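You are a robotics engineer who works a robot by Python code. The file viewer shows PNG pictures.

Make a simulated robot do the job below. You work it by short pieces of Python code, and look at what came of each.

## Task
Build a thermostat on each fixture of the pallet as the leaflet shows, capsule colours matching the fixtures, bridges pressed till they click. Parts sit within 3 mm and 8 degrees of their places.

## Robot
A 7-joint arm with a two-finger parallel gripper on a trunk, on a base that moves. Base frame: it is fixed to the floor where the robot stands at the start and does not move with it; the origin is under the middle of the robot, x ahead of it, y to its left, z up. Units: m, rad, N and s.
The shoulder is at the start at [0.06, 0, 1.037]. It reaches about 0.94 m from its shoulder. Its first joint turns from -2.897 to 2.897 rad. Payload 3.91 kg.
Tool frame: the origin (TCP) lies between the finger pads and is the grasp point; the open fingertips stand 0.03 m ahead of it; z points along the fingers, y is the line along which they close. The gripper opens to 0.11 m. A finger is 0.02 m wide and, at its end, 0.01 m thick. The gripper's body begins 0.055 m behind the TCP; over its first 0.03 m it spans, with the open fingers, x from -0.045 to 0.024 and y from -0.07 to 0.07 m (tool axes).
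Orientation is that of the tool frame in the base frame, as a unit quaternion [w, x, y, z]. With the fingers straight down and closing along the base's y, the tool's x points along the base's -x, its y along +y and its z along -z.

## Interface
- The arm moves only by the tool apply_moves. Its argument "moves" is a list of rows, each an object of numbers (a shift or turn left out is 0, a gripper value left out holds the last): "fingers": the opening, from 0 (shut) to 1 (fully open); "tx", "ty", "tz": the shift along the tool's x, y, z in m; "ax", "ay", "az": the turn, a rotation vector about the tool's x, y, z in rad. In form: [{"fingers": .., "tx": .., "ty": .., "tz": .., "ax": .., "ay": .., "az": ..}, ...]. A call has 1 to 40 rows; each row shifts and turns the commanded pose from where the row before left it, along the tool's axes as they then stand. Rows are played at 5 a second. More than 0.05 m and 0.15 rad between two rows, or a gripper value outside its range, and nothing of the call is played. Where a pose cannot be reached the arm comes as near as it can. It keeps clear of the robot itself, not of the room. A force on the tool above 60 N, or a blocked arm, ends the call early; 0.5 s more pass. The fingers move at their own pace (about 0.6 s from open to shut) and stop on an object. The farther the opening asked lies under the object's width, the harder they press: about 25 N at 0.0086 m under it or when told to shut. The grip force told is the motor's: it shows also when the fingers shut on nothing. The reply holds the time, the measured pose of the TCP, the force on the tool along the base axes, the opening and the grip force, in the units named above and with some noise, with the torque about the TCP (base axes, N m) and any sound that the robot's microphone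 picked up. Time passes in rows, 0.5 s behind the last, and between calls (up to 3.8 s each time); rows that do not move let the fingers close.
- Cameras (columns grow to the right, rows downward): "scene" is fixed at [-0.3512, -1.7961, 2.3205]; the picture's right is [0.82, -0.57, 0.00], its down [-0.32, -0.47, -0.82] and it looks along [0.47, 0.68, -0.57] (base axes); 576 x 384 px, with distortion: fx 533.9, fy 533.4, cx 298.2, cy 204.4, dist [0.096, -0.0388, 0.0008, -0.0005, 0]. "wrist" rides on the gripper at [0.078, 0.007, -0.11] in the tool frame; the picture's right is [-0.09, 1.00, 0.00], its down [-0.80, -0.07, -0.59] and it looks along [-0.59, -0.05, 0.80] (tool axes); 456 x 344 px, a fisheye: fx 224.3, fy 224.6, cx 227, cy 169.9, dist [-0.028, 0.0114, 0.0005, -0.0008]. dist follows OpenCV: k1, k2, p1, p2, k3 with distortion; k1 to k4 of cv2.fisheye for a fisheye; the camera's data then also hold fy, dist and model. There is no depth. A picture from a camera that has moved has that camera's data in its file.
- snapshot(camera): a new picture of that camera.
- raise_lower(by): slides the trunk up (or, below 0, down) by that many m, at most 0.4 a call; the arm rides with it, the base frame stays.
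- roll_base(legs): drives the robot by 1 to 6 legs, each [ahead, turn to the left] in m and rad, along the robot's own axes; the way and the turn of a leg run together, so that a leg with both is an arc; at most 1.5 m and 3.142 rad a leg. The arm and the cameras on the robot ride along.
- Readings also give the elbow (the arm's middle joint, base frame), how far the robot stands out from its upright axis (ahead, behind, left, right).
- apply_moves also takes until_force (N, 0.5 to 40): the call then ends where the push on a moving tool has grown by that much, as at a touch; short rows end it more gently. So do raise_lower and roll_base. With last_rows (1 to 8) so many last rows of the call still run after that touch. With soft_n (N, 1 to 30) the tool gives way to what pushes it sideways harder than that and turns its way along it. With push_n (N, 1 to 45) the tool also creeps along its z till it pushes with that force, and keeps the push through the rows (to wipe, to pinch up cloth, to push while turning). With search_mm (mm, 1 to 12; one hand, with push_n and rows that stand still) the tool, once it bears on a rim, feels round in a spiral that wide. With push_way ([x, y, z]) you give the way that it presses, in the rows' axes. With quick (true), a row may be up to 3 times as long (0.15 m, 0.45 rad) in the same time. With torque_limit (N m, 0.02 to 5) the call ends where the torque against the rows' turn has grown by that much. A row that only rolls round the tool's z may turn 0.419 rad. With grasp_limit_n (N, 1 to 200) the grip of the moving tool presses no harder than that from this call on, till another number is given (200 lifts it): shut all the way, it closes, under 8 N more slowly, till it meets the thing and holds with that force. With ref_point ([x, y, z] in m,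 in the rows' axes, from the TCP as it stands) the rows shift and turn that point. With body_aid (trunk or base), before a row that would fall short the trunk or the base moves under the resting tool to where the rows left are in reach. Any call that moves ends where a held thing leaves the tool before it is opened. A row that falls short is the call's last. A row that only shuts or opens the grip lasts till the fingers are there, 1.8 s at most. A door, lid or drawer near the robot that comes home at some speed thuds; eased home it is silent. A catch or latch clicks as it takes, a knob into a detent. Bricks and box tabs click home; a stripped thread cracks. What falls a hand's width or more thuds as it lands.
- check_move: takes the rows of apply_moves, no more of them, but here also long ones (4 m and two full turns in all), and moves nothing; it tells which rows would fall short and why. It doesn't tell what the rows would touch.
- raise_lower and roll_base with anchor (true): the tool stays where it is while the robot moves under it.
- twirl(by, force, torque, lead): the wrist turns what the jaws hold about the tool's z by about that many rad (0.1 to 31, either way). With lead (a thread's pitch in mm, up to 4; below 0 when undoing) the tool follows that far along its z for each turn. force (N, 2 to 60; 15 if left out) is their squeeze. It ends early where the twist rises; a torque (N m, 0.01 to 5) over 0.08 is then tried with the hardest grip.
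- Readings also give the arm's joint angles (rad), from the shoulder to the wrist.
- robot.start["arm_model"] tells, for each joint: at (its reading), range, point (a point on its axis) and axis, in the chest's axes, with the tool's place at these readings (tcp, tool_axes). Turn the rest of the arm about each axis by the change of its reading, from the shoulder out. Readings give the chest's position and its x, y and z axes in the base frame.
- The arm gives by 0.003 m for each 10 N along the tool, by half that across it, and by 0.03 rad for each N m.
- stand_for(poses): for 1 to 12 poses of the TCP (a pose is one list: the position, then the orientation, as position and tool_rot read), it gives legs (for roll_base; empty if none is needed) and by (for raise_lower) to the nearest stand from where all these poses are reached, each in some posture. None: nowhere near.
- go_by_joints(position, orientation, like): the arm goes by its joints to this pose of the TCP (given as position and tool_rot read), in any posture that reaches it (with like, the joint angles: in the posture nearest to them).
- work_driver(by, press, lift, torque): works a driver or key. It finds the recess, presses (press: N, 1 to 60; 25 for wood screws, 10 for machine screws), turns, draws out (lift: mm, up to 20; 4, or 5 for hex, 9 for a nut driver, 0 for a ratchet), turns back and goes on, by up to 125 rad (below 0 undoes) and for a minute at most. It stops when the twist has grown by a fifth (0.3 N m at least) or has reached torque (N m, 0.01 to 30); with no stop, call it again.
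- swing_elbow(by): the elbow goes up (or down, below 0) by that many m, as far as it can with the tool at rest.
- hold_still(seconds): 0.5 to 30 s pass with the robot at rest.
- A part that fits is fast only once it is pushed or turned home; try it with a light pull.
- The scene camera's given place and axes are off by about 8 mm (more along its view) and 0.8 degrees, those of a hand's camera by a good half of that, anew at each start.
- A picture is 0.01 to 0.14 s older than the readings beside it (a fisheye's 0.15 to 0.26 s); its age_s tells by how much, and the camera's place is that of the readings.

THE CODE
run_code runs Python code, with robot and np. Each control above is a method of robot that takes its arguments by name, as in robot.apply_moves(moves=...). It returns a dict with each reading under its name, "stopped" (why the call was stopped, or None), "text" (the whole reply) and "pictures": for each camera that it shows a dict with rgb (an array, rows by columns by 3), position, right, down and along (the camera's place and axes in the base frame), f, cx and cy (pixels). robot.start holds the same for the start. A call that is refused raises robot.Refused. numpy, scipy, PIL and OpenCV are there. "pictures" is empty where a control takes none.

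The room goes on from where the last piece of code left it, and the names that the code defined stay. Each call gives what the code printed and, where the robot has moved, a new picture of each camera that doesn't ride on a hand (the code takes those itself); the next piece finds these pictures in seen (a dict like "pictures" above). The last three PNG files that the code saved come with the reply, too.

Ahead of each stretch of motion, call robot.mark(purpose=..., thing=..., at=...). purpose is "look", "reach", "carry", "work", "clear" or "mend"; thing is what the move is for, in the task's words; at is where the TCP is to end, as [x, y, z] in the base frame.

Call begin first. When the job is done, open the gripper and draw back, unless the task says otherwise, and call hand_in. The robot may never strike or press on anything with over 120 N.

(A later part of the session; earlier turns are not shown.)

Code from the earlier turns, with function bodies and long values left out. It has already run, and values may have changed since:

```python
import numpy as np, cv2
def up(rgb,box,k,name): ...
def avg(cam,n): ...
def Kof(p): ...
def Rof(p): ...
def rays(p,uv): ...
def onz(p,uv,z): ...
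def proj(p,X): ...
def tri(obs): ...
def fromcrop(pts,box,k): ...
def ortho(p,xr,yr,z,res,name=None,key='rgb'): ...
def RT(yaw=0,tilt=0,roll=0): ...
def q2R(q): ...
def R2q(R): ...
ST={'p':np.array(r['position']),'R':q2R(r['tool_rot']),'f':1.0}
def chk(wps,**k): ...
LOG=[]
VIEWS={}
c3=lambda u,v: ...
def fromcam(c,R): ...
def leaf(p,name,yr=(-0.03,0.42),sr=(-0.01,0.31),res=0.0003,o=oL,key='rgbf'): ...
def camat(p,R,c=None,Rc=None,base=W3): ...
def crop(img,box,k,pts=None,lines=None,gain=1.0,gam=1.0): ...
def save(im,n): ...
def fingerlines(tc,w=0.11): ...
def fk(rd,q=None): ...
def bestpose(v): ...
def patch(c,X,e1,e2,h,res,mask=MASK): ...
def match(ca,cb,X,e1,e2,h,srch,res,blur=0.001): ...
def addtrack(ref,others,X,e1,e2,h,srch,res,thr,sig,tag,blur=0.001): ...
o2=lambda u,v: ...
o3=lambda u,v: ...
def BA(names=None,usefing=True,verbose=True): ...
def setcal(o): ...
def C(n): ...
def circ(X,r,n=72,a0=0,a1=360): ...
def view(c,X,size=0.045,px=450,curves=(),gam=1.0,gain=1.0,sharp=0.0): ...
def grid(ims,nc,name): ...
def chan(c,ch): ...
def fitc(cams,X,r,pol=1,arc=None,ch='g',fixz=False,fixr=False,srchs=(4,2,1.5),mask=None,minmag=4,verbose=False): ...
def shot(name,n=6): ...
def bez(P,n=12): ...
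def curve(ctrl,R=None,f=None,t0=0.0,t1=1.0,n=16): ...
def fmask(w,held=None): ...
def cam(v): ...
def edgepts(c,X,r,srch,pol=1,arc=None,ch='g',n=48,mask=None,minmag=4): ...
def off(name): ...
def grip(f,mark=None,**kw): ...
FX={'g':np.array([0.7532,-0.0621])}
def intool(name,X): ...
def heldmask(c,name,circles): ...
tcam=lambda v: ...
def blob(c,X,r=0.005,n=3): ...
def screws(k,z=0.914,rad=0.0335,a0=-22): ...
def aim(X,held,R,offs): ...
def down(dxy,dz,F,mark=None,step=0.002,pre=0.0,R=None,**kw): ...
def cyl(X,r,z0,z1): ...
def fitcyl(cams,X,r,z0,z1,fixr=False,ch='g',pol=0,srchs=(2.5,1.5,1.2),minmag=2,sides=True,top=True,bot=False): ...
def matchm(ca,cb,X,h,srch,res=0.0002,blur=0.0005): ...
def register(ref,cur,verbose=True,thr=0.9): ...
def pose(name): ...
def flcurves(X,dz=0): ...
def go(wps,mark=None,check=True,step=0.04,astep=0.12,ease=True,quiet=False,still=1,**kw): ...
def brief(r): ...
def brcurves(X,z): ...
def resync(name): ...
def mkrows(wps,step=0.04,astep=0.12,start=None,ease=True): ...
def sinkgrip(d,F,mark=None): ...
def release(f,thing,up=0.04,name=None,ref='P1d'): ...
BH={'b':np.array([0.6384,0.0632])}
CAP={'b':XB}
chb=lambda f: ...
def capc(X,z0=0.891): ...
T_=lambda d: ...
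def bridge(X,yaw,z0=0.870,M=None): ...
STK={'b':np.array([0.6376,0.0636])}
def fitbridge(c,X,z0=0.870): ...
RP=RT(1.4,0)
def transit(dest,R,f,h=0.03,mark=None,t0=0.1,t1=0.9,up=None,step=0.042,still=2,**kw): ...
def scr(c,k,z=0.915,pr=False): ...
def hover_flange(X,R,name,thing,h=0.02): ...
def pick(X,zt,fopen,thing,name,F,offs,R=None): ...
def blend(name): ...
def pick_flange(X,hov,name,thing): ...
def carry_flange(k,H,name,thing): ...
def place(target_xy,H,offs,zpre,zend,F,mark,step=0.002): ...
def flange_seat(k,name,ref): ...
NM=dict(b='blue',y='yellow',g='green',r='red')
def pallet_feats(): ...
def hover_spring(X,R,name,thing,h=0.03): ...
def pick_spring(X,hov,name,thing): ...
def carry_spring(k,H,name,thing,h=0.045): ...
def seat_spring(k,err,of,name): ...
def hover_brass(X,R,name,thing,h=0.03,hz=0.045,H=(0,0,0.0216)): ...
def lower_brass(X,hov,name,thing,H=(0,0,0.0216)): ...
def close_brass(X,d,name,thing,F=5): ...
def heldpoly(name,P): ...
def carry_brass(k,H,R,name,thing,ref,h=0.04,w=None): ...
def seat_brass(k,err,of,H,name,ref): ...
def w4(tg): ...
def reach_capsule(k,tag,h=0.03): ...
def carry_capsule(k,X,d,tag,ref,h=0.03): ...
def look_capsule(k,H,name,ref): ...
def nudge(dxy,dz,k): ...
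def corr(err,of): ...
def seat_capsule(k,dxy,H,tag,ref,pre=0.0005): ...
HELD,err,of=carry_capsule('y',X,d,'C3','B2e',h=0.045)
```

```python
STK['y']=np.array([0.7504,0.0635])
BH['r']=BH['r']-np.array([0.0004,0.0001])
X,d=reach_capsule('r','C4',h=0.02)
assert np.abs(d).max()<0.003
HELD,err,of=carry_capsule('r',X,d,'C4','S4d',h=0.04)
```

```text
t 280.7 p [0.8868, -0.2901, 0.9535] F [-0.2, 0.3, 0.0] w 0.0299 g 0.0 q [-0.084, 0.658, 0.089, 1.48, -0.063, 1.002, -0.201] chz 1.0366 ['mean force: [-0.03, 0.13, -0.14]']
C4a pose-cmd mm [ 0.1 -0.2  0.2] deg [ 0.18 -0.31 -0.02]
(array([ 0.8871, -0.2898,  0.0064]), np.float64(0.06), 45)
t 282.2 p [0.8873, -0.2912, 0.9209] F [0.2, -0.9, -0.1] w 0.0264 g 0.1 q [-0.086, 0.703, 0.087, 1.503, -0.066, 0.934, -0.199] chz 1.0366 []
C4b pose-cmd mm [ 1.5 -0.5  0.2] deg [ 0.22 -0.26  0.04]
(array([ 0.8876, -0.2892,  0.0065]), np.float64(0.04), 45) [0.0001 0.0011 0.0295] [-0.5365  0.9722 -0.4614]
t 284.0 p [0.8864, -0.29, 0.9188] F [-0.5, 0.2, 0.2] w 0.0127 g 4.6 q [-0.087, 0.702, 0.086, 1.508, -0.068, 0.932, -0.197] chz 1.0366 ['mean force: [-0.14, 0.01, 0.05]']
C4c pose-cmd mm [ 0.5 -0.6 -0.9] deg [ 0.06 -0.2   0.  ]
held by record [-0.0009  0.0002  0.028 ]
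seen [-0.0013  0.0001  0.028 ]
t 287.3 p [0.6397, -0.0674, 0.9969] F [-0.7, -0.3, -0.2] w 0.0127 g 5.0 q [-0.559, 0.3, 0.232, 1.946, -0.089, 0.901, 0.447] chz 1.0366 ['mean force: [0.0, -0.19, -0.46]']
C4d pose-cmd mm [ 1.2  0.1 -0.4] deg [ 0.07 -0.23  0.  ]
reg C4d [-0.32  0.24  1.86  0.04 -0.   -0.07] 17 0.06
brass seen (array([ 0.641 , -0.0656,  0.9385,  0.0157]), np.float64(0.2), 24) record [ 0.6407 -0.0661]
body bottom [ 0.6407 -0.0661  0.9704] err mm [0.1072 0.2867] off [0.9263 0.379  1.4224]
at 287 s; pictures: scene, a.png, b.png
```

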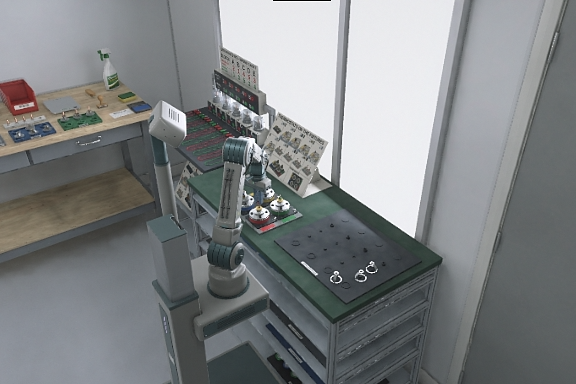

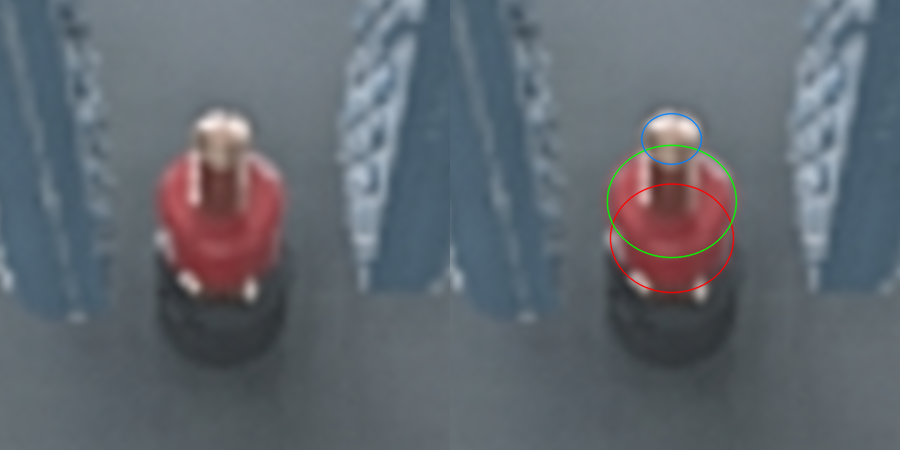

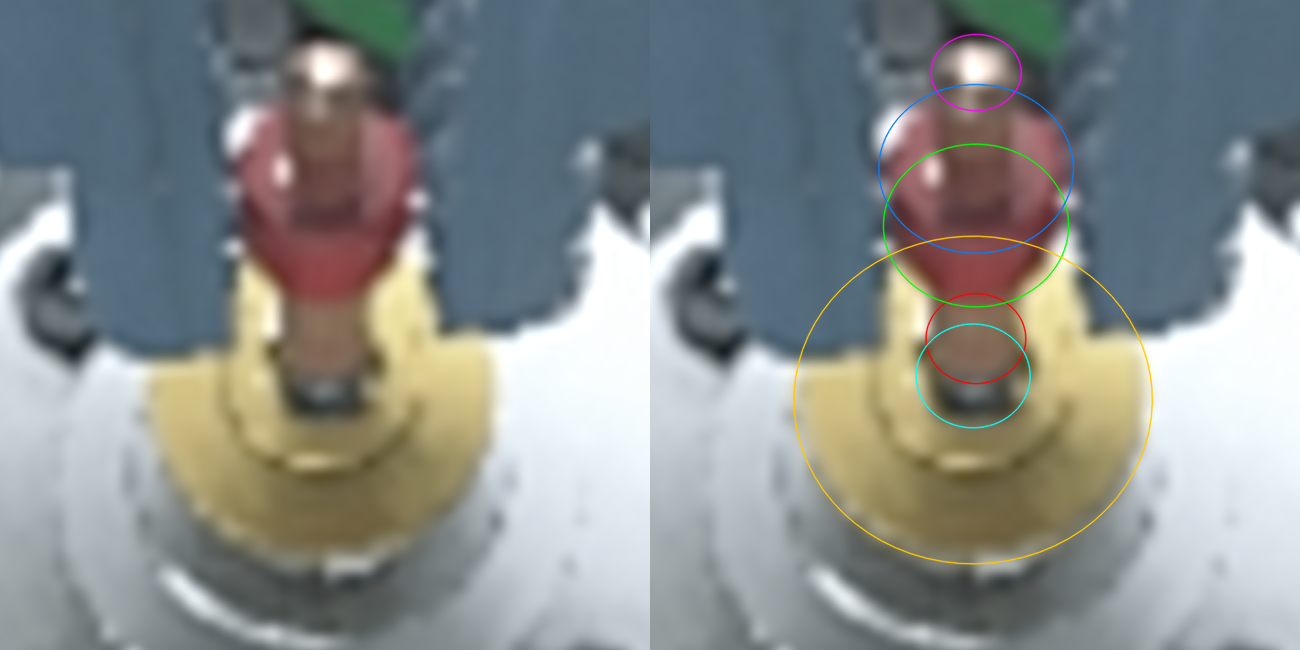

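```python
seat_capsule('r',(-0.0003,0.0),HELD,'C4','S4d')
BG={}
sets={2:((0.683,-0.576),('W3','W2','W4','S4a')),3:((0.766,-0.622),('F2a','F2b','S4a','W3')),4:((0.835,-0.610),('C1a','F2a','F4a','S4a'))}
ims=[]
for i,(X,ns) in sets.items():
    cs=[C(n) for n in ns]
    ro=fitc(cs,(*X,0.8727),0.0235,fixz=True,fixr=True,srchs=(6,3,1.5),arc=[(-100,100)]);to=fitc(cs,(*ro[0][:2],0.9055),0.0095,fixz=True,fixr=True,srchs=(3,1.5));print(i,ro,to);BG[i]=[to[0][:2].copy(),0]
    ims+=[view(cc,(*BG[i][0],0.888),0.035,360,sharp=0.7,gam=0.8) for cc in cs]
grid(ims,4,'a.png')
```

```text
t 290.8 p [0.6397, -0.0644, 0.9736] F [-0.3, 0.0, 2.7] w 0.0128 g 4.7 q [-0.565, 0.337, 0.227, 1.972, -0.101, 0.84, 0.459] chz 1.0366 ['stopped in row 15: the force on the tool changed by as much as was asked; the commanded pose now lies on the r']
[ 0.6385 -0.0669  0.9732] 0.9720231379444336
t 292.4 p [0.6396, -0.0672, 1.0138] F [-0.8, 0.3, -0.2] w 0.0269 g 0.1 q [-0.553, 0.278, 0.236, 1.925, -0.08, 0.944, 0.438] chz 1.0366 []
C4g pose-cmd mm [ 1.5 -0.3  0.1] deg [ 0.13 -0.23 -0.02]
reg C4g [-0.99  0.25 -0.64  0.04  0.01 -0.01] 17 0.11
brass (array([ 0.6419, -0.0654,  0.939 ,  0.0157]), np.float64(0.15), 32) capsule (array([ 0.6423, -0.0654,  0.0062]), np.float64(0.06), 40) [2.3 0.1]
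2 (array([ 0.6848, -0.579 ,  0.8727,  0.0235]), np.float64(0.43), 95) (array([ 0.6847, -0.5792,  0.9055,  0.0095]), np.float64(0.41), 98)
3 (array([ 0.7709, -0.6272,  0.8727,  0.0235]), np.float64(0.34), 97) (array([ 0.771 , -0.627 ,  0.9055,  0.0095]), np.float64(0.42), 165)
4 (array([ 0.8401, -0.6133,  0.8727,  0.0235]), np.float64(0.28), 69) (array([ 0.8402, -0.6131,  0.9055,  0.0095]), np.float64(0.26), 99)
at 292 s; pictures: scene, c.png, a.png
```

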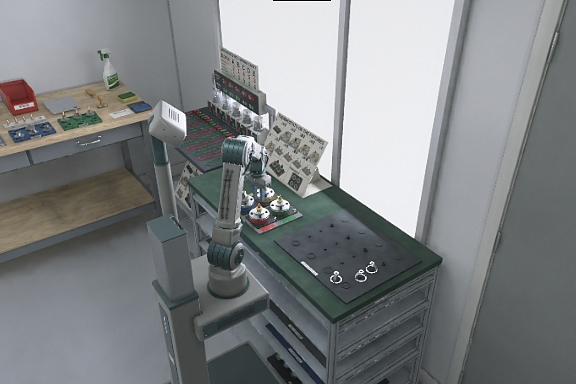

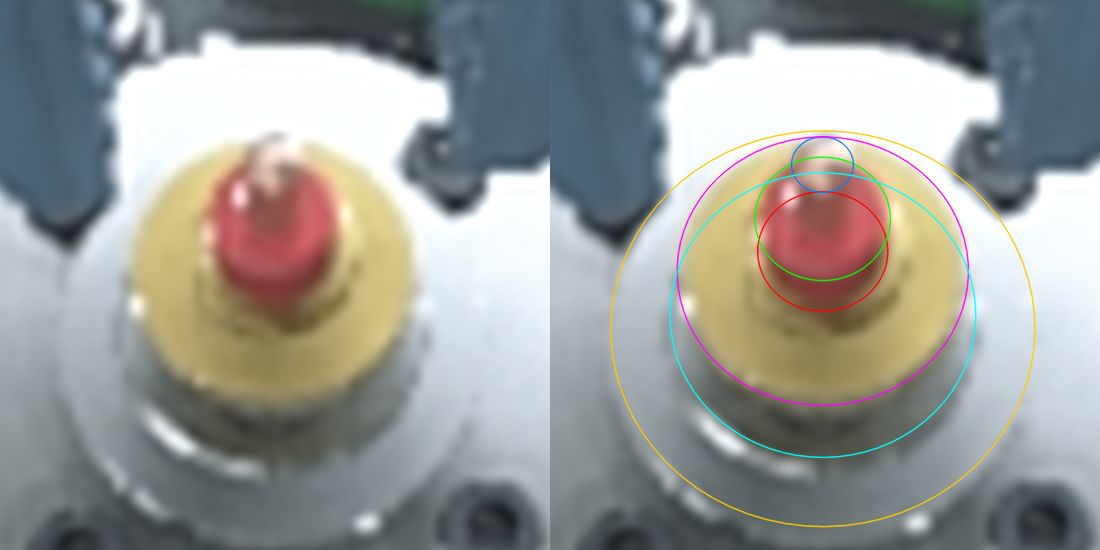

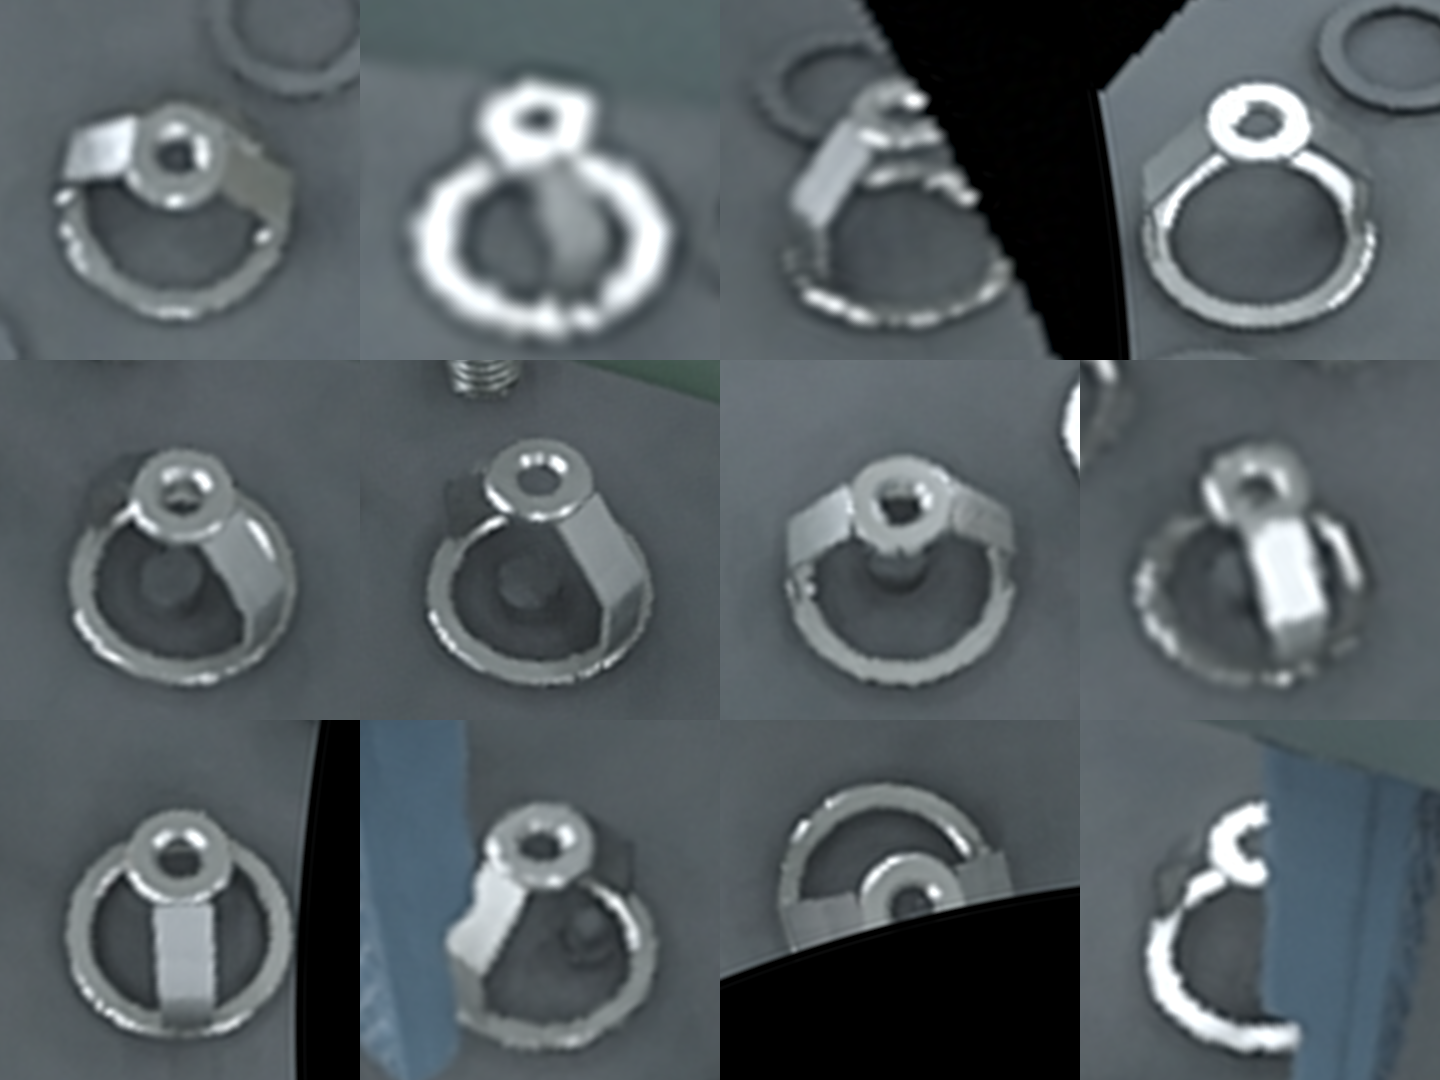

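```python
bk=view.back[-12:]
def kyaw(i,items):
    ys=[]
    for vi,n,pp in items:
        P=onz(C(n),[bk[vi](*q) for q in pp],0.8905).mean(0)[:2]-BG[i][0];ys.append(np.degrees(np.arctan2(P[1],P[0]))%180);print(i,n,np.linalg.norm(P).round(4),ys[-1].round(1))
    BG[i][1]=float(np.mean(ys))
kyaw(2,[(0,'W3',[(72,127),(62,178)]),(0,'W3',[(293,174),(288,225)]),(3,'S4a',[(67,160),(62,200)]),(3,'S4a',[(288,160),(290,200)])])
kyaw(3,[(4,'F2a',[(249,247),(284,212)]),(5,'F2b',[(250,240),(285,208)])])
kyaw(4,[(8,'C1a',[(162,278),(214,277)]),(9,'F2a',[(87,225),(127,255)])])
print(BG)
for i in BG:
    u=np.array([np.cos(np.radians(BG[i][1])),np.sin(np.radians(BG[i][1]))]);v=np.array([-u[1],u[0]])
    for nm,Q in [('bridge%d'%j,BG[j][0]) for j in BG if j!=i]+[('ring',np.array([0.6927,-0.5174])),('ring',np.array([0.699,-0.628])),('socket',CAP['y']),('pin',np.array([0.836,-0.622])),('peg',np.array([0.773,-0.623]))]:
        d=Q-BG[i][0]
        if np.linalg.norm(d)<0.1: print(i,nm,'along %.3f across %.3f'%(d@u,d@v))
grid([view(C(n),(*BG[i][0],0.888),0.035,420,sharp=0.7,gam=0.8,curves=bridge(*BG[i])) for i,n in((2,'W3'),(3,'S4a'),(4,'C1a'))],3,'a.png')
```

```text
2 W3 0.0223 33.2
2 W3 0.0218 33.0
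2 S4a 0.0221 31.0
2 S4a 0.0211 19.8
3 F2a 0.0202 170.1
3 F2b 0.0202 170.1
4 C1a 0.0211 104.4
4 F2a 0.0208 107.3
{2: [array([ 0.6847, -0.5792]), 29.253021486984434], 3: [array([ 0.771, -0.627]), 170.12286415860984], 4: [array([ 0.8402, -0.6131]), 105.83579517013669]}
2 bridge3 along 0.052 across -0.084
2 ring along 0.037 across 0.050
2 ring along -0.011 across -0.050
2 peg along 0.056 across -0.081
3 bridge2 along 0.093 across -0.032
3 bridge4 along -0.066 across -0.026
3 ring along 0.071 across 0.013
3 pin along -0.063 across -0.016
3 peg along -0.001 across -0.004
4 bridge3 along 0.006 across 0.070
4 socket along -0.022 across -0.057
4 pin along -0.007 across 0.006
4 peg along 0.009 across 0.067
at 292 s; pictures: a.png
```

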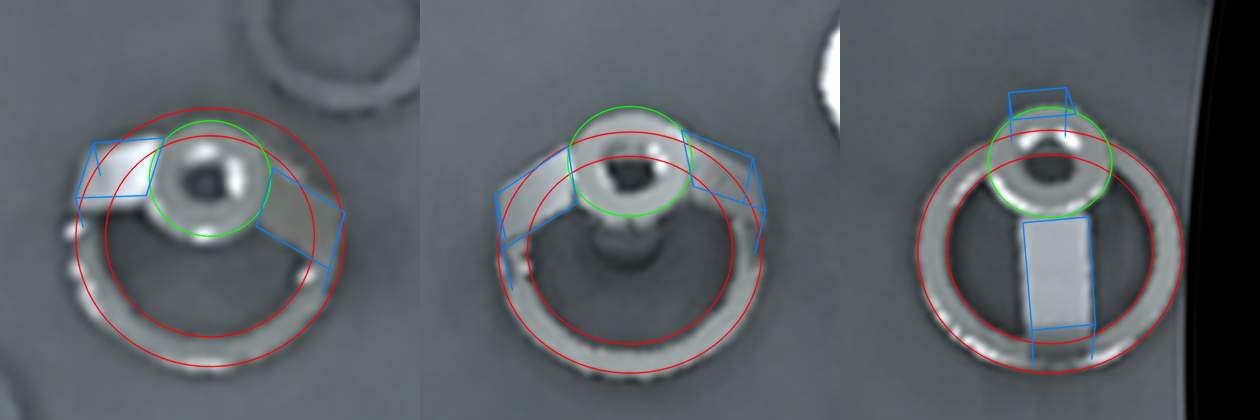

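```python
STK.update(y=np.array([0.7504,0.0633]),g=np.array([0.7547,-0.0626]),r=np.array([0.6412,-0.0655]))
BG[2][1]=32.5;BG[3][1]=171.5;BG[4][1]=106
def hover_bridge(i,name,thing,h=0.02):
    X,yw=BG[i]
    transit((*(X-[0.0012,0.0004]),0.958),RT(yw-90,0),0.56,h=h,mark=('reach',thing,(*X,0.9055)))
    c=shot(name);to,ro=fitbridge(c,X)
    grid([view(c,(*X,0.888),0.035,600,sharp=0.7,gam=0.8,curves=cs) for cs in([],bridge(to,yw))],2,'b.png')
    save(crop(c['rgbf'],(0,0,456,220),2.5),'a.png');return (to[:2]+ro[:2])/2
X=hover_bridge(4,'R2a','bridge for the yellow fixture')
```

```text
t 296.3 p [0.8414, -0.6134, 0.958] F [0.2, 0.3, 0.4] w 0.0617 g 0.0 q [0.36, 0.656, -0.103, 1.47, 0.072, 1.018, -0.763] chz 1.0366 ['mean force: [0.12, -0.05, -0.17]']
R2a pose-cmd mm [1.4 0.3 0.3] deg [-0.16 -0.06 -0.03]
eye (array([ 0.8404, -0.6131,  0.9055,  0.0093]), np.float64(0.15), 48) ring (array([ 0.8408, -0.6131,  0.8727,  0.024 ]), np.float64(0.51), 40)
at 296 s; pictures: scene, b.png, a.png
```

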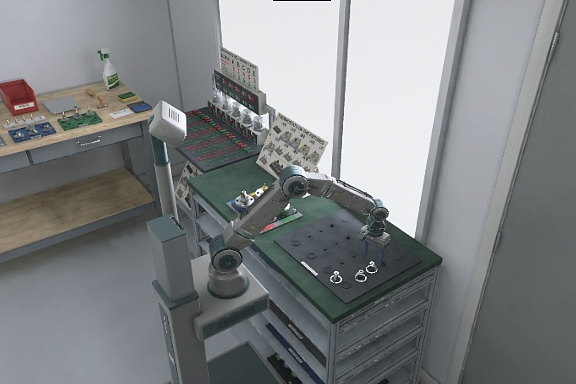

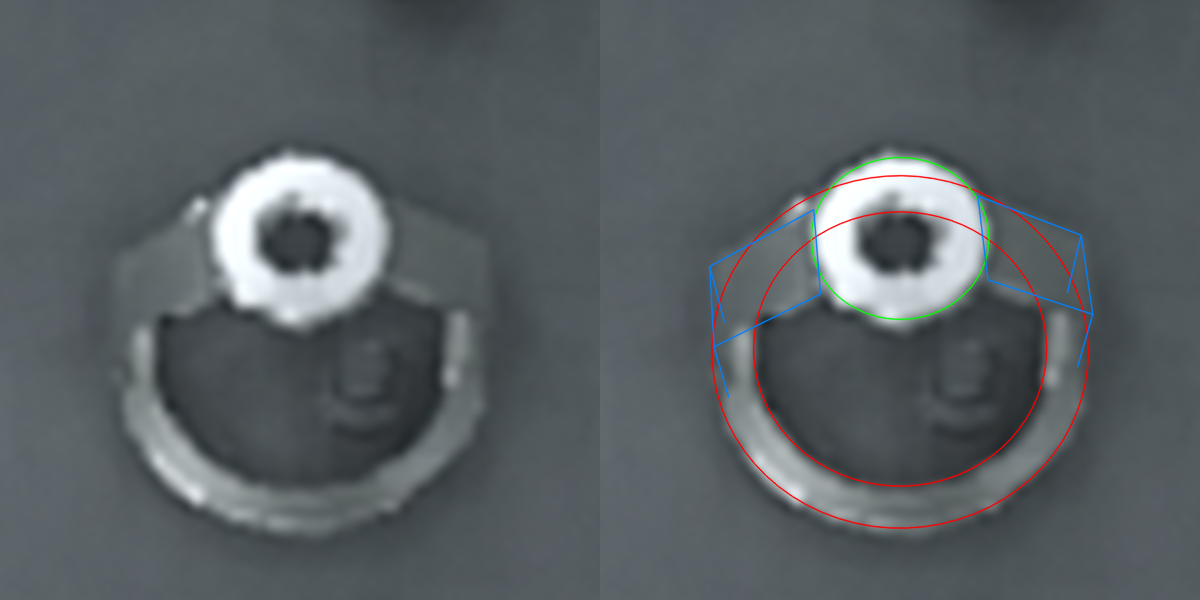

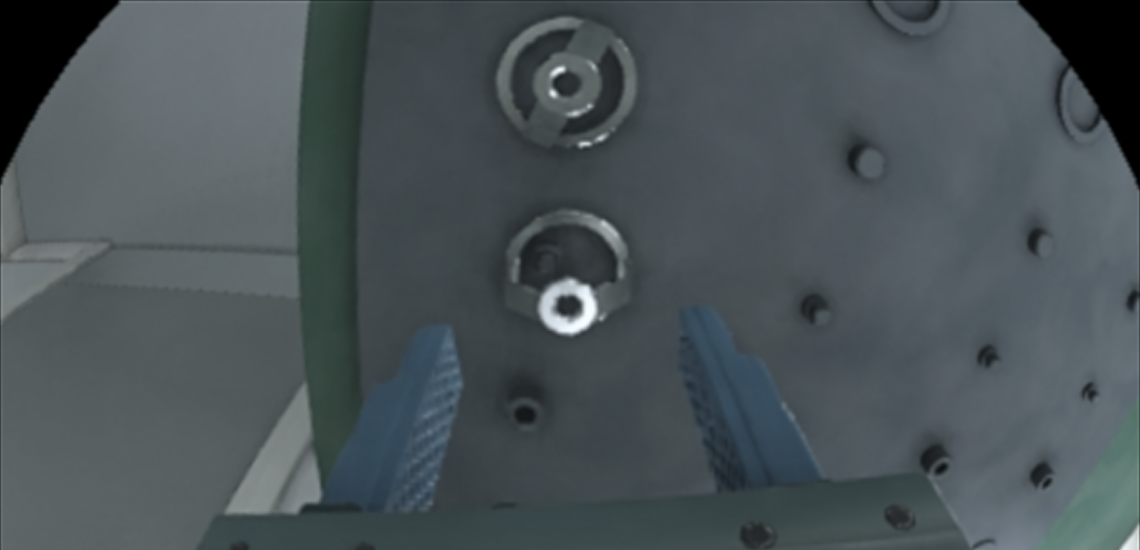

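```python
def pick_bridge(X,yw,hov,name,thing):
    c=pick(X,0.9055,0.52,thing,name,7,blend(hov),R=RT(yw-90,0))
    assert 0.042<ST['r']['gripper_width']<0.046
    to,ro=fitbridge(dict(c,mask=fmask(0.05)),X);he=intool(name,to[:3]);hr=intool(name,ro[:3]);print(pose(name)[0],he,hr)
    save(view(c,(*X,0.888),0.035,500,sharp=0.7,gam=0.8,curves=bridge(to,yw)),'a.png')
    return np.array([(he[0]+hr[0])/2,0,pose(name)[0][2]-0.8697])
def look_bridge(k,H,name,ref):
    shot(name);heldmask(None,name,[(H,0.025),((0,0,0),0.011)]);c=register(ref,name)
    p,R=pose(name);b=p+R@H;print('ring bottom',b,'err mm',(STK[k]-b[:2])*1000,'off',(p-ST['p'])*1000)
    zc=(b[2]+0.96)/2
    grid([view(c,(*STK[k],zc),0.042,650,sharp=0.7,curves=cs,gam=0.9) for cs in([],bridge(b,91.4,b[2])+[(x,(255,255,0)) for x in capc(STK[k],0.9435)[2:]+brcurves(STK[k],0.939)[:1]+flcurves(STK[k],0.0005)[:2]])],2,'b.png')
    return STK[k]-b[:2],p-ST['p']
def carry_bridge(k,H,name,ref,thing,h=0.045):
    tg=aim((*STK[k],0.972),H,RP,np.array([0.001,0.0006,0.0005]))
    p=ST['p'].copy();sv=dict(ST);ST['p']=p+[0,0,0.05];zt=tg[2]+h
    w=[(p+[0,0,0.05],None,None)]+curve([np.r_[p[:2],zt],np.r_[tg[:2],zt],tg],RP,0,0.05,0.85,n=24);ST.update(sv)
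    for j in FX:
        if j!=k:
            zz=[q[2]-H[2] for q,_,_ in w if np.linalg.norm(q[:2]-FX[j])<0.065]
            if zz: print('over',j,min(zz));assert min(zz)>0.978
    go(w,('carry',thing,(*STK[k],0.959)),step=0.042,still=3,grasp_limit_n=15)
    return look_bridge(k,H,name,ref)
HELD=pick_bridge(X,104.5,'R2a','R2b','bridge for the yellow fixture')
err,of=carry_bridge('y',HELD,'R2c','C3g','bridge to the yellow fixture')
```

```text
t 299.1 p [0.8389, -0.6142, 0.9037] F [0.2, -0.3, -0.2] w 0.0443 g 7.1 q [0.361, 0.728, -0.099, 1.511, 0.08, 0.904, -0.747] chz 1.0366 ['mean force: [0.06, -0.15, 0.08]']
R2b pose-cmd mm [ 0.4 -0.2 -1.5] deg [-0.2  -0.06  0.23]
eye (array([ 0.8393, -0.6135,  0.9055,  0.0094]), np.float64(0.35), 47) ring (array([ 0.8394, -0.6133,  0.8727,  0.0235]), np.float64(0.27), 28)
[ 0.8396 -0.6137  0.9037] [ 0.0002  0.0002 -0.0018] [0.0001 0.0005 0.031 ]
over g 0.9933103834348584
t 304.0 p [0.7525, 0.0633, 1.0055] F [-0.2, -0.8, -0.1] w 0.0438 g 14.8 q [-0.747, 0.705, 0.07, 1.236, -0.049, 1.196, 0.785] chz 1.0366 ['mean force: [0.22, 0.06, -0.06]']
R2c pose-cmd mm [ 1.9  1.1 -0.3] deg [ 0.26 -0.28  0.15]
reg R2c [ 1.18  0.08  1.73  0.   -0.02 -0.04] 15 0.16
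ring bottom [0.7527 0.0641 0.9729] err mm [-2.256 -0.777] off [3.0821 1.2188 1.427 ]
at 304 s; pictures: scene, a.png, b.png
```

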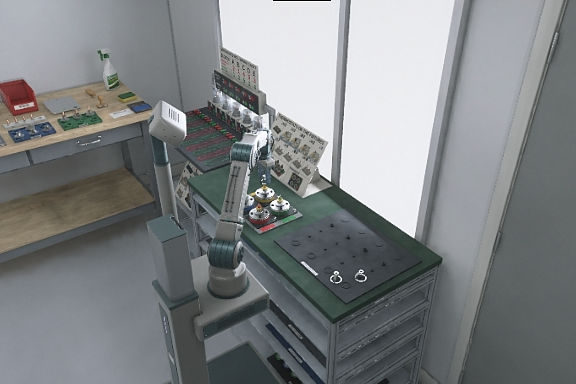

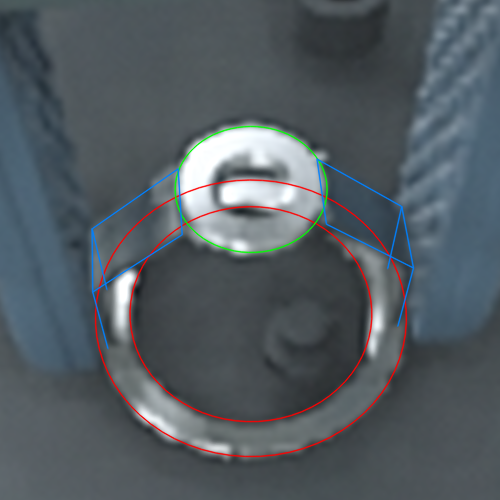

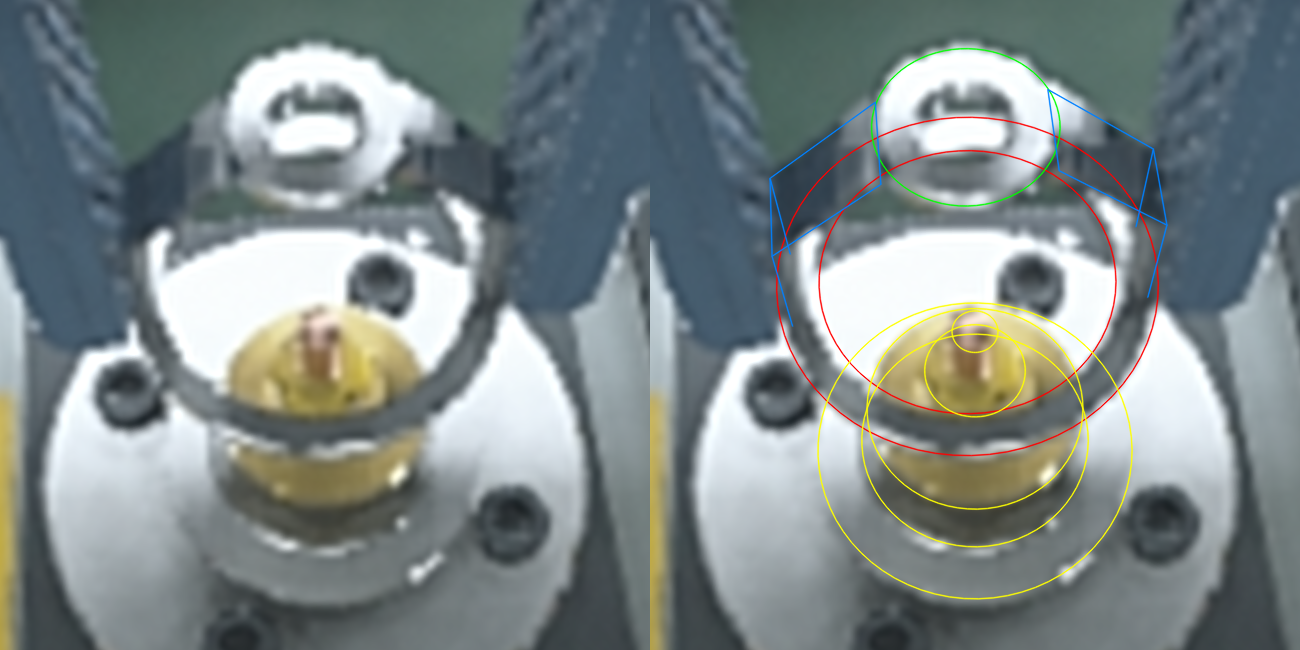

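```python
def down(dxy,dz,F,mark=None,step=0.002,pre=0.0,R=None,still=0,**kw):
    p=ST['p'].copy();a=p+[dxy[0],dxy[1],-pre]
    r1,e1=mkrows([(a,R,None)],step=0.005,astep=0.05,ease=False) if (pre>0 or np.any(dxy)) else ([],(p,ST['R'],ST['f']))
    r2,e2=mkrows([(a-[0,0,dz-pre],None,None)],step=step,ease=False,start=e1)
    if mark: robot.mark(purpose=mark[0],thing=mark[1],at=[float(v) for v in (mark[2] if len(mark)>2 else e2[0])])
    r=robot.apply_moves(moves=r1+r2+[dict(fingers=ST['f'])]*still,until_force=F,**kw);brief(r);ST['r']=r
    z=(fk(r)[0][2]+r['position'][2])/2-0.0003
    ST['p']=np.array([a[0],a[1],z if r['stopped'] else e2[0][2]]);ST['R']=e2[1]
    LOG.append((e2,{k:v for k,v in r.items() if k!='pictures'}))
    return r
def lower_bridge(k,H,dxy,name,ref):
    r=down(dxy,ST['p'][2]-(0.9365+H[2]),3,('carry','bridge over the %s stack'%NM[k],(*STK[k],0.959)),pre=0.005,step=0.005,still=1)
    return look_bridge(k,H,name,ref)
err,of=lower_bridge('y',HELD,(-0.0016,-0.0004),'R2d','R2c')
```

```text
t 306.2 p [0.7481, 0.0628, 0.9722] F [0.1, -0.3, 0.7] w 0.0438 g 13.8 q [-0.75, 0.728, 0.068, 1.295, -0.052, 1.114, 0.792] chz 1.0366 []
R2d pose-cmd mm [0.5 1.  1. ] deg [ 0.21 -0.28  0.1 ]
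reg R2d [ 0.61 -0.11  0.57  0.01  0.03  0.06] 17 0.12
ring bottom [0.7491 0.0633 0.9381] err mm [1.2914 0.0203] off [1.1577 0.8521 1.5946]
at 306 s; pictures: scene, b.png
```

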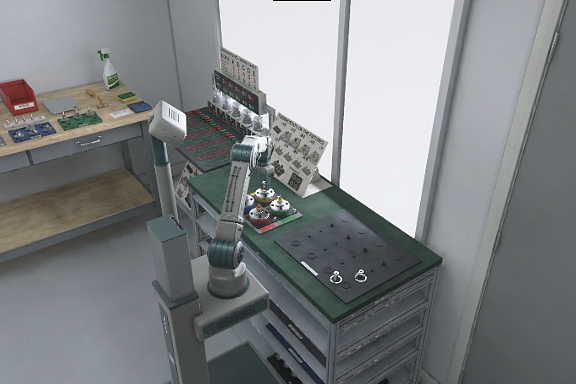

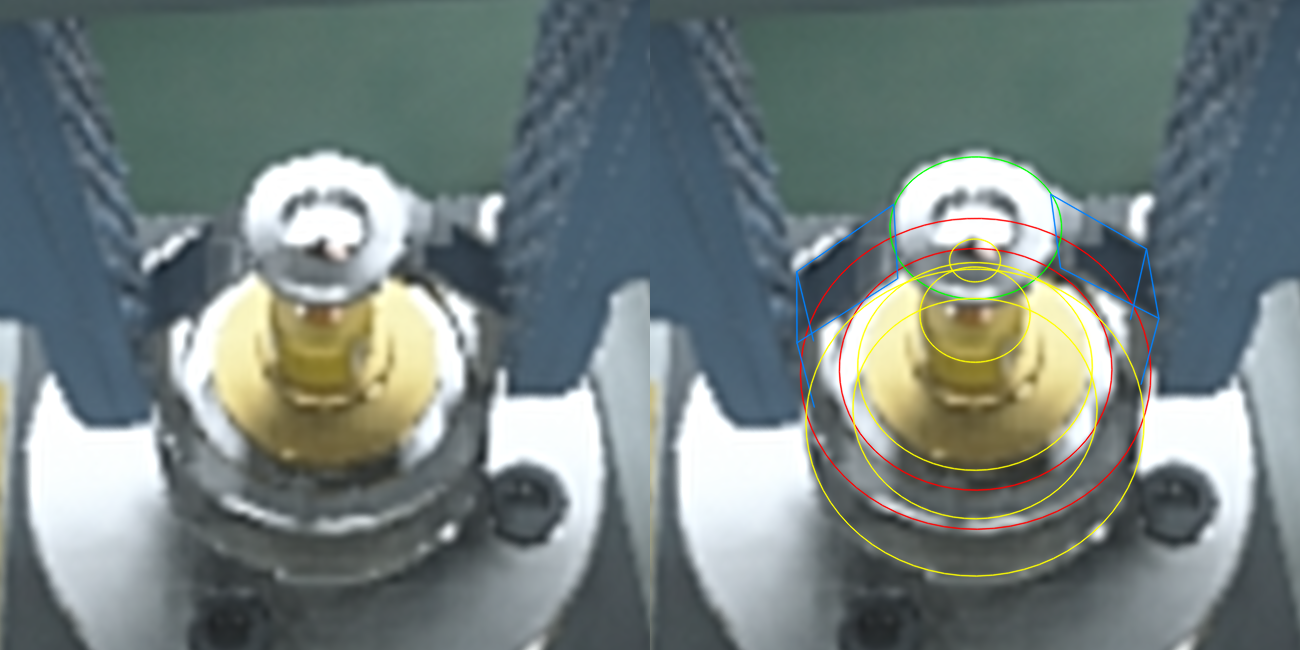

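```python
def snap_bridge(k,H,dxy,name,ref):
    r=down(dxy,ST['p'][2]-(0.9235+H[2]-0.006),4,('work','press the bridge till it clicks, %s fixture'%NM[k],(*STK[k],0.9235+H[2])),pre=0.001,step=0.0015)
    return ('snap' in r['text']),look_bridge(k,H,name,ref)
ok,(err,of)=snap_bridge('y',HELD,(0.0011,0.0001),'R2e','R2c');print(ok)
```

```text
t 309.1 p [0.7496, 0.062, 0.9586] F [0.5, 0.0, -0.5] w 0.0438 g 14.4 q [-0.749, 0.742, 0.066, 1.309, -0.052, 1.086, 0.791] chz 1.0366 ['heard: snap', 'stopped in row 12: the force on the tool changed by as much as was asked; the commanded pose now lies on the r']
R2e pose-cmd mm [0.8 0.4 0.2] deg [ 0.23 -0.29  0.13]
reg R2e [ 0.35 -0.43  0.14  0.01  0.01  0.05] 15 0.15
ring bottom [0.7502 0.0625 0.9245] err mm [0.2179 0.792 ] off [ 1.1182 -0.0371  0.3139]
True
at 309 s; pictures: scene, b.png
```

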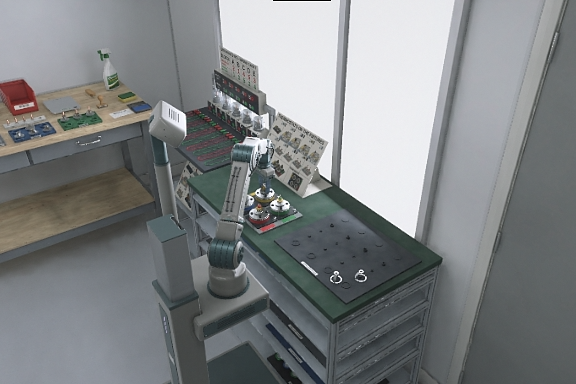

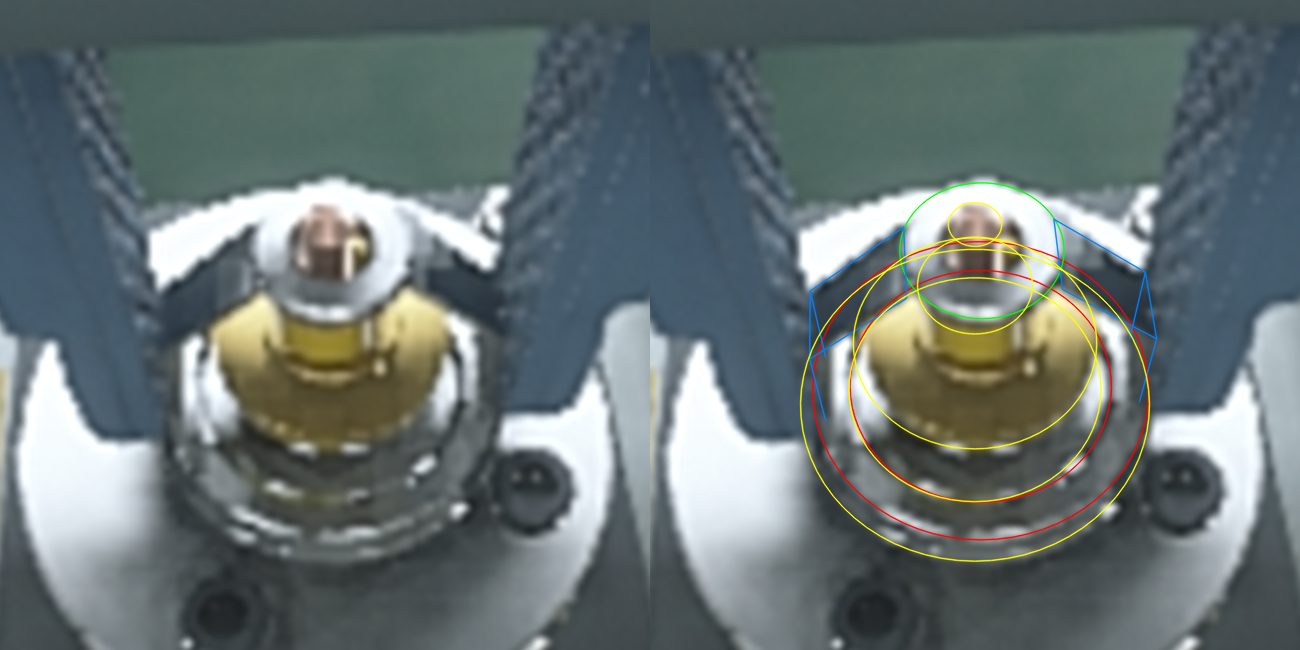

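```python
def press_pull(k,H,name,ref,cur):
    r=down((0,0),0.005,12,('work','press the bridge home, %s fixture'%NM[k]),step=0.00125)
    d=(FX[k]-cur)*0.9;zt=0.9235+H[2]+0.004
    go([(np.r_[ST['p'][:2],zt-0.002],None,None),(np.r_[ST['p'][:2]+d,zt],None,None)],('work','light pull on the bridge, %s fixture'%NM[k]),step=0.002,ease=False,still=3,until_force=4)
    shot(name);heldmask(None,name,[(H,0.027),((0,0,0),0.011)]);c=register(ref,name)
    p,R=pose(name);b=p+R@H
    o=fitc([c],(*FX[k],0.913),0.0448,fixz=True,fixr=True,pol=1,srchs=(2,1.5))
    print('ring bottom',b,'plate',o,'to centre mm',(FX[k]-b[:2])*1000,'off',(p-ST['p'])*1000)
    save(np.hstack([crop(VIEWS[n]['rgbf'],(180,90,275,185),6) for n in(ref,name)]),'a.png')
    return FX[k]-b[:2],p-ST['p']
err,of=press_pull('y',HELD,'R2f','R2e',STK['y']-err)
```

```text
t 310.1 p [0.75, 0.062, 0.9584] F [0.7, 0.3, 8.7] w 0.0438 g 14.1 q [-0.747, 0.745, 0.066, 1.306, -0.052, 1.086, 0.789] chz 1.0367 []
t 311.9 p [0.7491, 0.0639, 0.9601] F [0.5, 0.2, -1.5] w 0.0438 g 14.8 q [-0.749, 0.744, 0.066, 1.299, -0.052, 1.093, 0.791] chz 1.0366 ['mean force: [-0.12, 0.4, -1.07]']
R2f pose-cmd mm [ 0.5 -0.4 -1.2] deg [ 0.24 -0.31  0.1 ]
reg R2f [ 1.48 -0.32  0.47  0.01 -0.04  0.06] 20 0.08
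ring bottom [0.7511 0.0638 0.9268] plate (array([0.75  , 0.0647, 0.913 , 0.0448]), np.float64(0.39), 26) to centre mm [-0.9134  0.8658] off [ 1.9933 -0.6889 -0.6945]
at 312 s; pictures: scene, a.png
```

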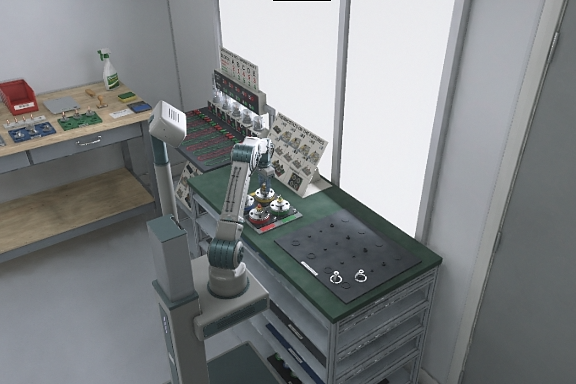

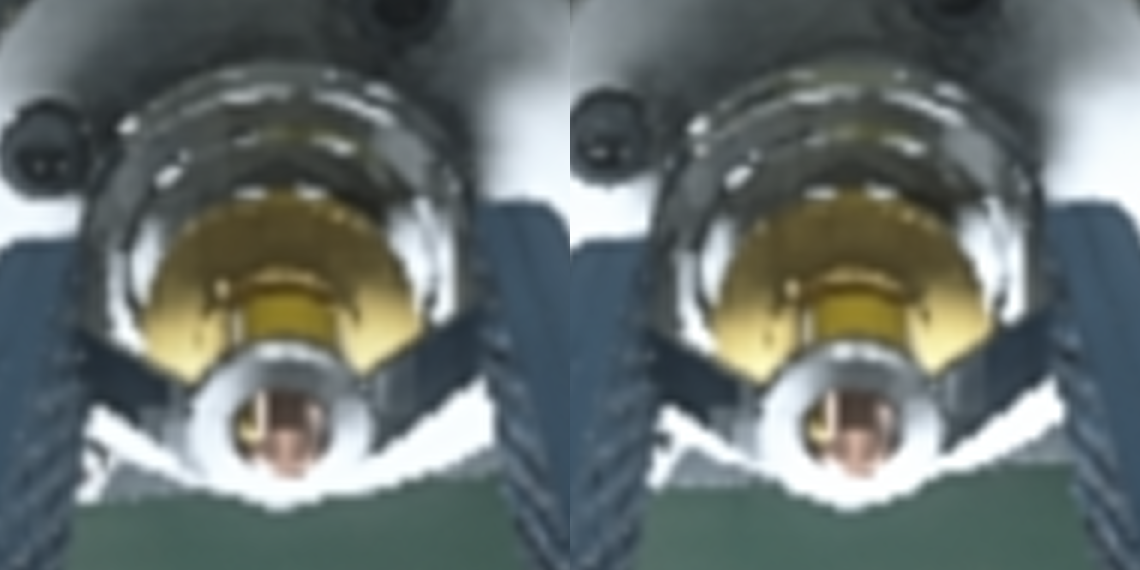

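```python
def finish(k,H,dxy,name,ref,up=0.055):
    r=down(dxy,0.008,2.5,('work','seat the thermostat again, %s fixture'%NM[k],(*FX[k],0.9235+H[2])),pre=0.0005,step=0.0015)
    assert r['stopped']
    c=release(0.54,'thermostat on the %s fixture'%NM[k],up,name,ref=ref)
    to=fitc([c],(*FX[k],0.9595),0.0095,fixz=True,pol=0,srchs=(2,1.5));o=fitc([c],(*FX[k],0.913),0.0448,fixz=True,fixr=True,pol=1,srchs=(2,1.5));print('eye',to,'plate',o,'eye-plate mm',(to[0][:2]-o[0][:2])*1000)
    grid([view(c,(*FX[k],0.935),0.05,650,sharp=0.7,curves=cs,gam=0.9) for cs in([],bridge(o[0],91.4,0.924)+[circ(o[0][:3],0.0448)])],2,'c.png')
finish('y',HELD,(-0.0006,0.0004),'R2g','R2c')
X=hover_bridge(3,'R3a','bridge for the green fixture',h=0.025)
```

```text
t 313.3 p [0.7505, 0.0662, 0.9583] F [-0.3, -0.3, 0.9] w 0.0438 g 14.2 q [-0.75, 0.749, 0.066, 1.299, -0.052, 1.091, 0.792] chz 1.0366 ['stopped in row 4: the force on the tool changed by as much as was asked; the commanded pose now lies on the ro']
t 315.1 p [0.7489, 0.0656, 1.0134] F [0.5, -0.2, -0.3] w 0.0598 g 0.0 q [-0.75, 0.698, 0.068, 1.225, -0.049, 1.213, 0.789] chz 1.0366 []
R2g pose-cmd mm [1.8 0.8 0.9] deg [ 0.22 -0.29  0.09]
reg R2g [ 0.65 -0.56 -0.26 -0.05  0.02  0.02] 24 0.13
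eye (array([0.7514, 0.0654, 0.9595, 0.0093]), np.float64(0.36), 37) plate (array([0.7503, 0.0649, 0.913 , 0.0448]), np.float64(0.27), 45) eye-plate mm [1.1173 0.4688]
t 319.6 p [0.7696, -0.6269, 0.9592] F [0.5, 0.6, -0.1] w 0.0609 g 0.1 q [0.552, 0.522, 0.058, 1.702, -0.038, 0.918, -1.904] chz 1.0366 ['mean force: [-0.42, 0.0, -0.23]']
R3a pose-cmd mm [-0.2  0.3  1.8] deg [-0.11  0.09 -0.12]
eye (array([ 0.7702, -0.627 ,  0.9055,  0.0095]), np.float64(0.29), 45) ring (array([ 0.7703, -0.6262,  0.8727,  0.0239]), np.float64(0.43), 41)
at 320 s; pictures: scene, c.png, b.png, a.png
```

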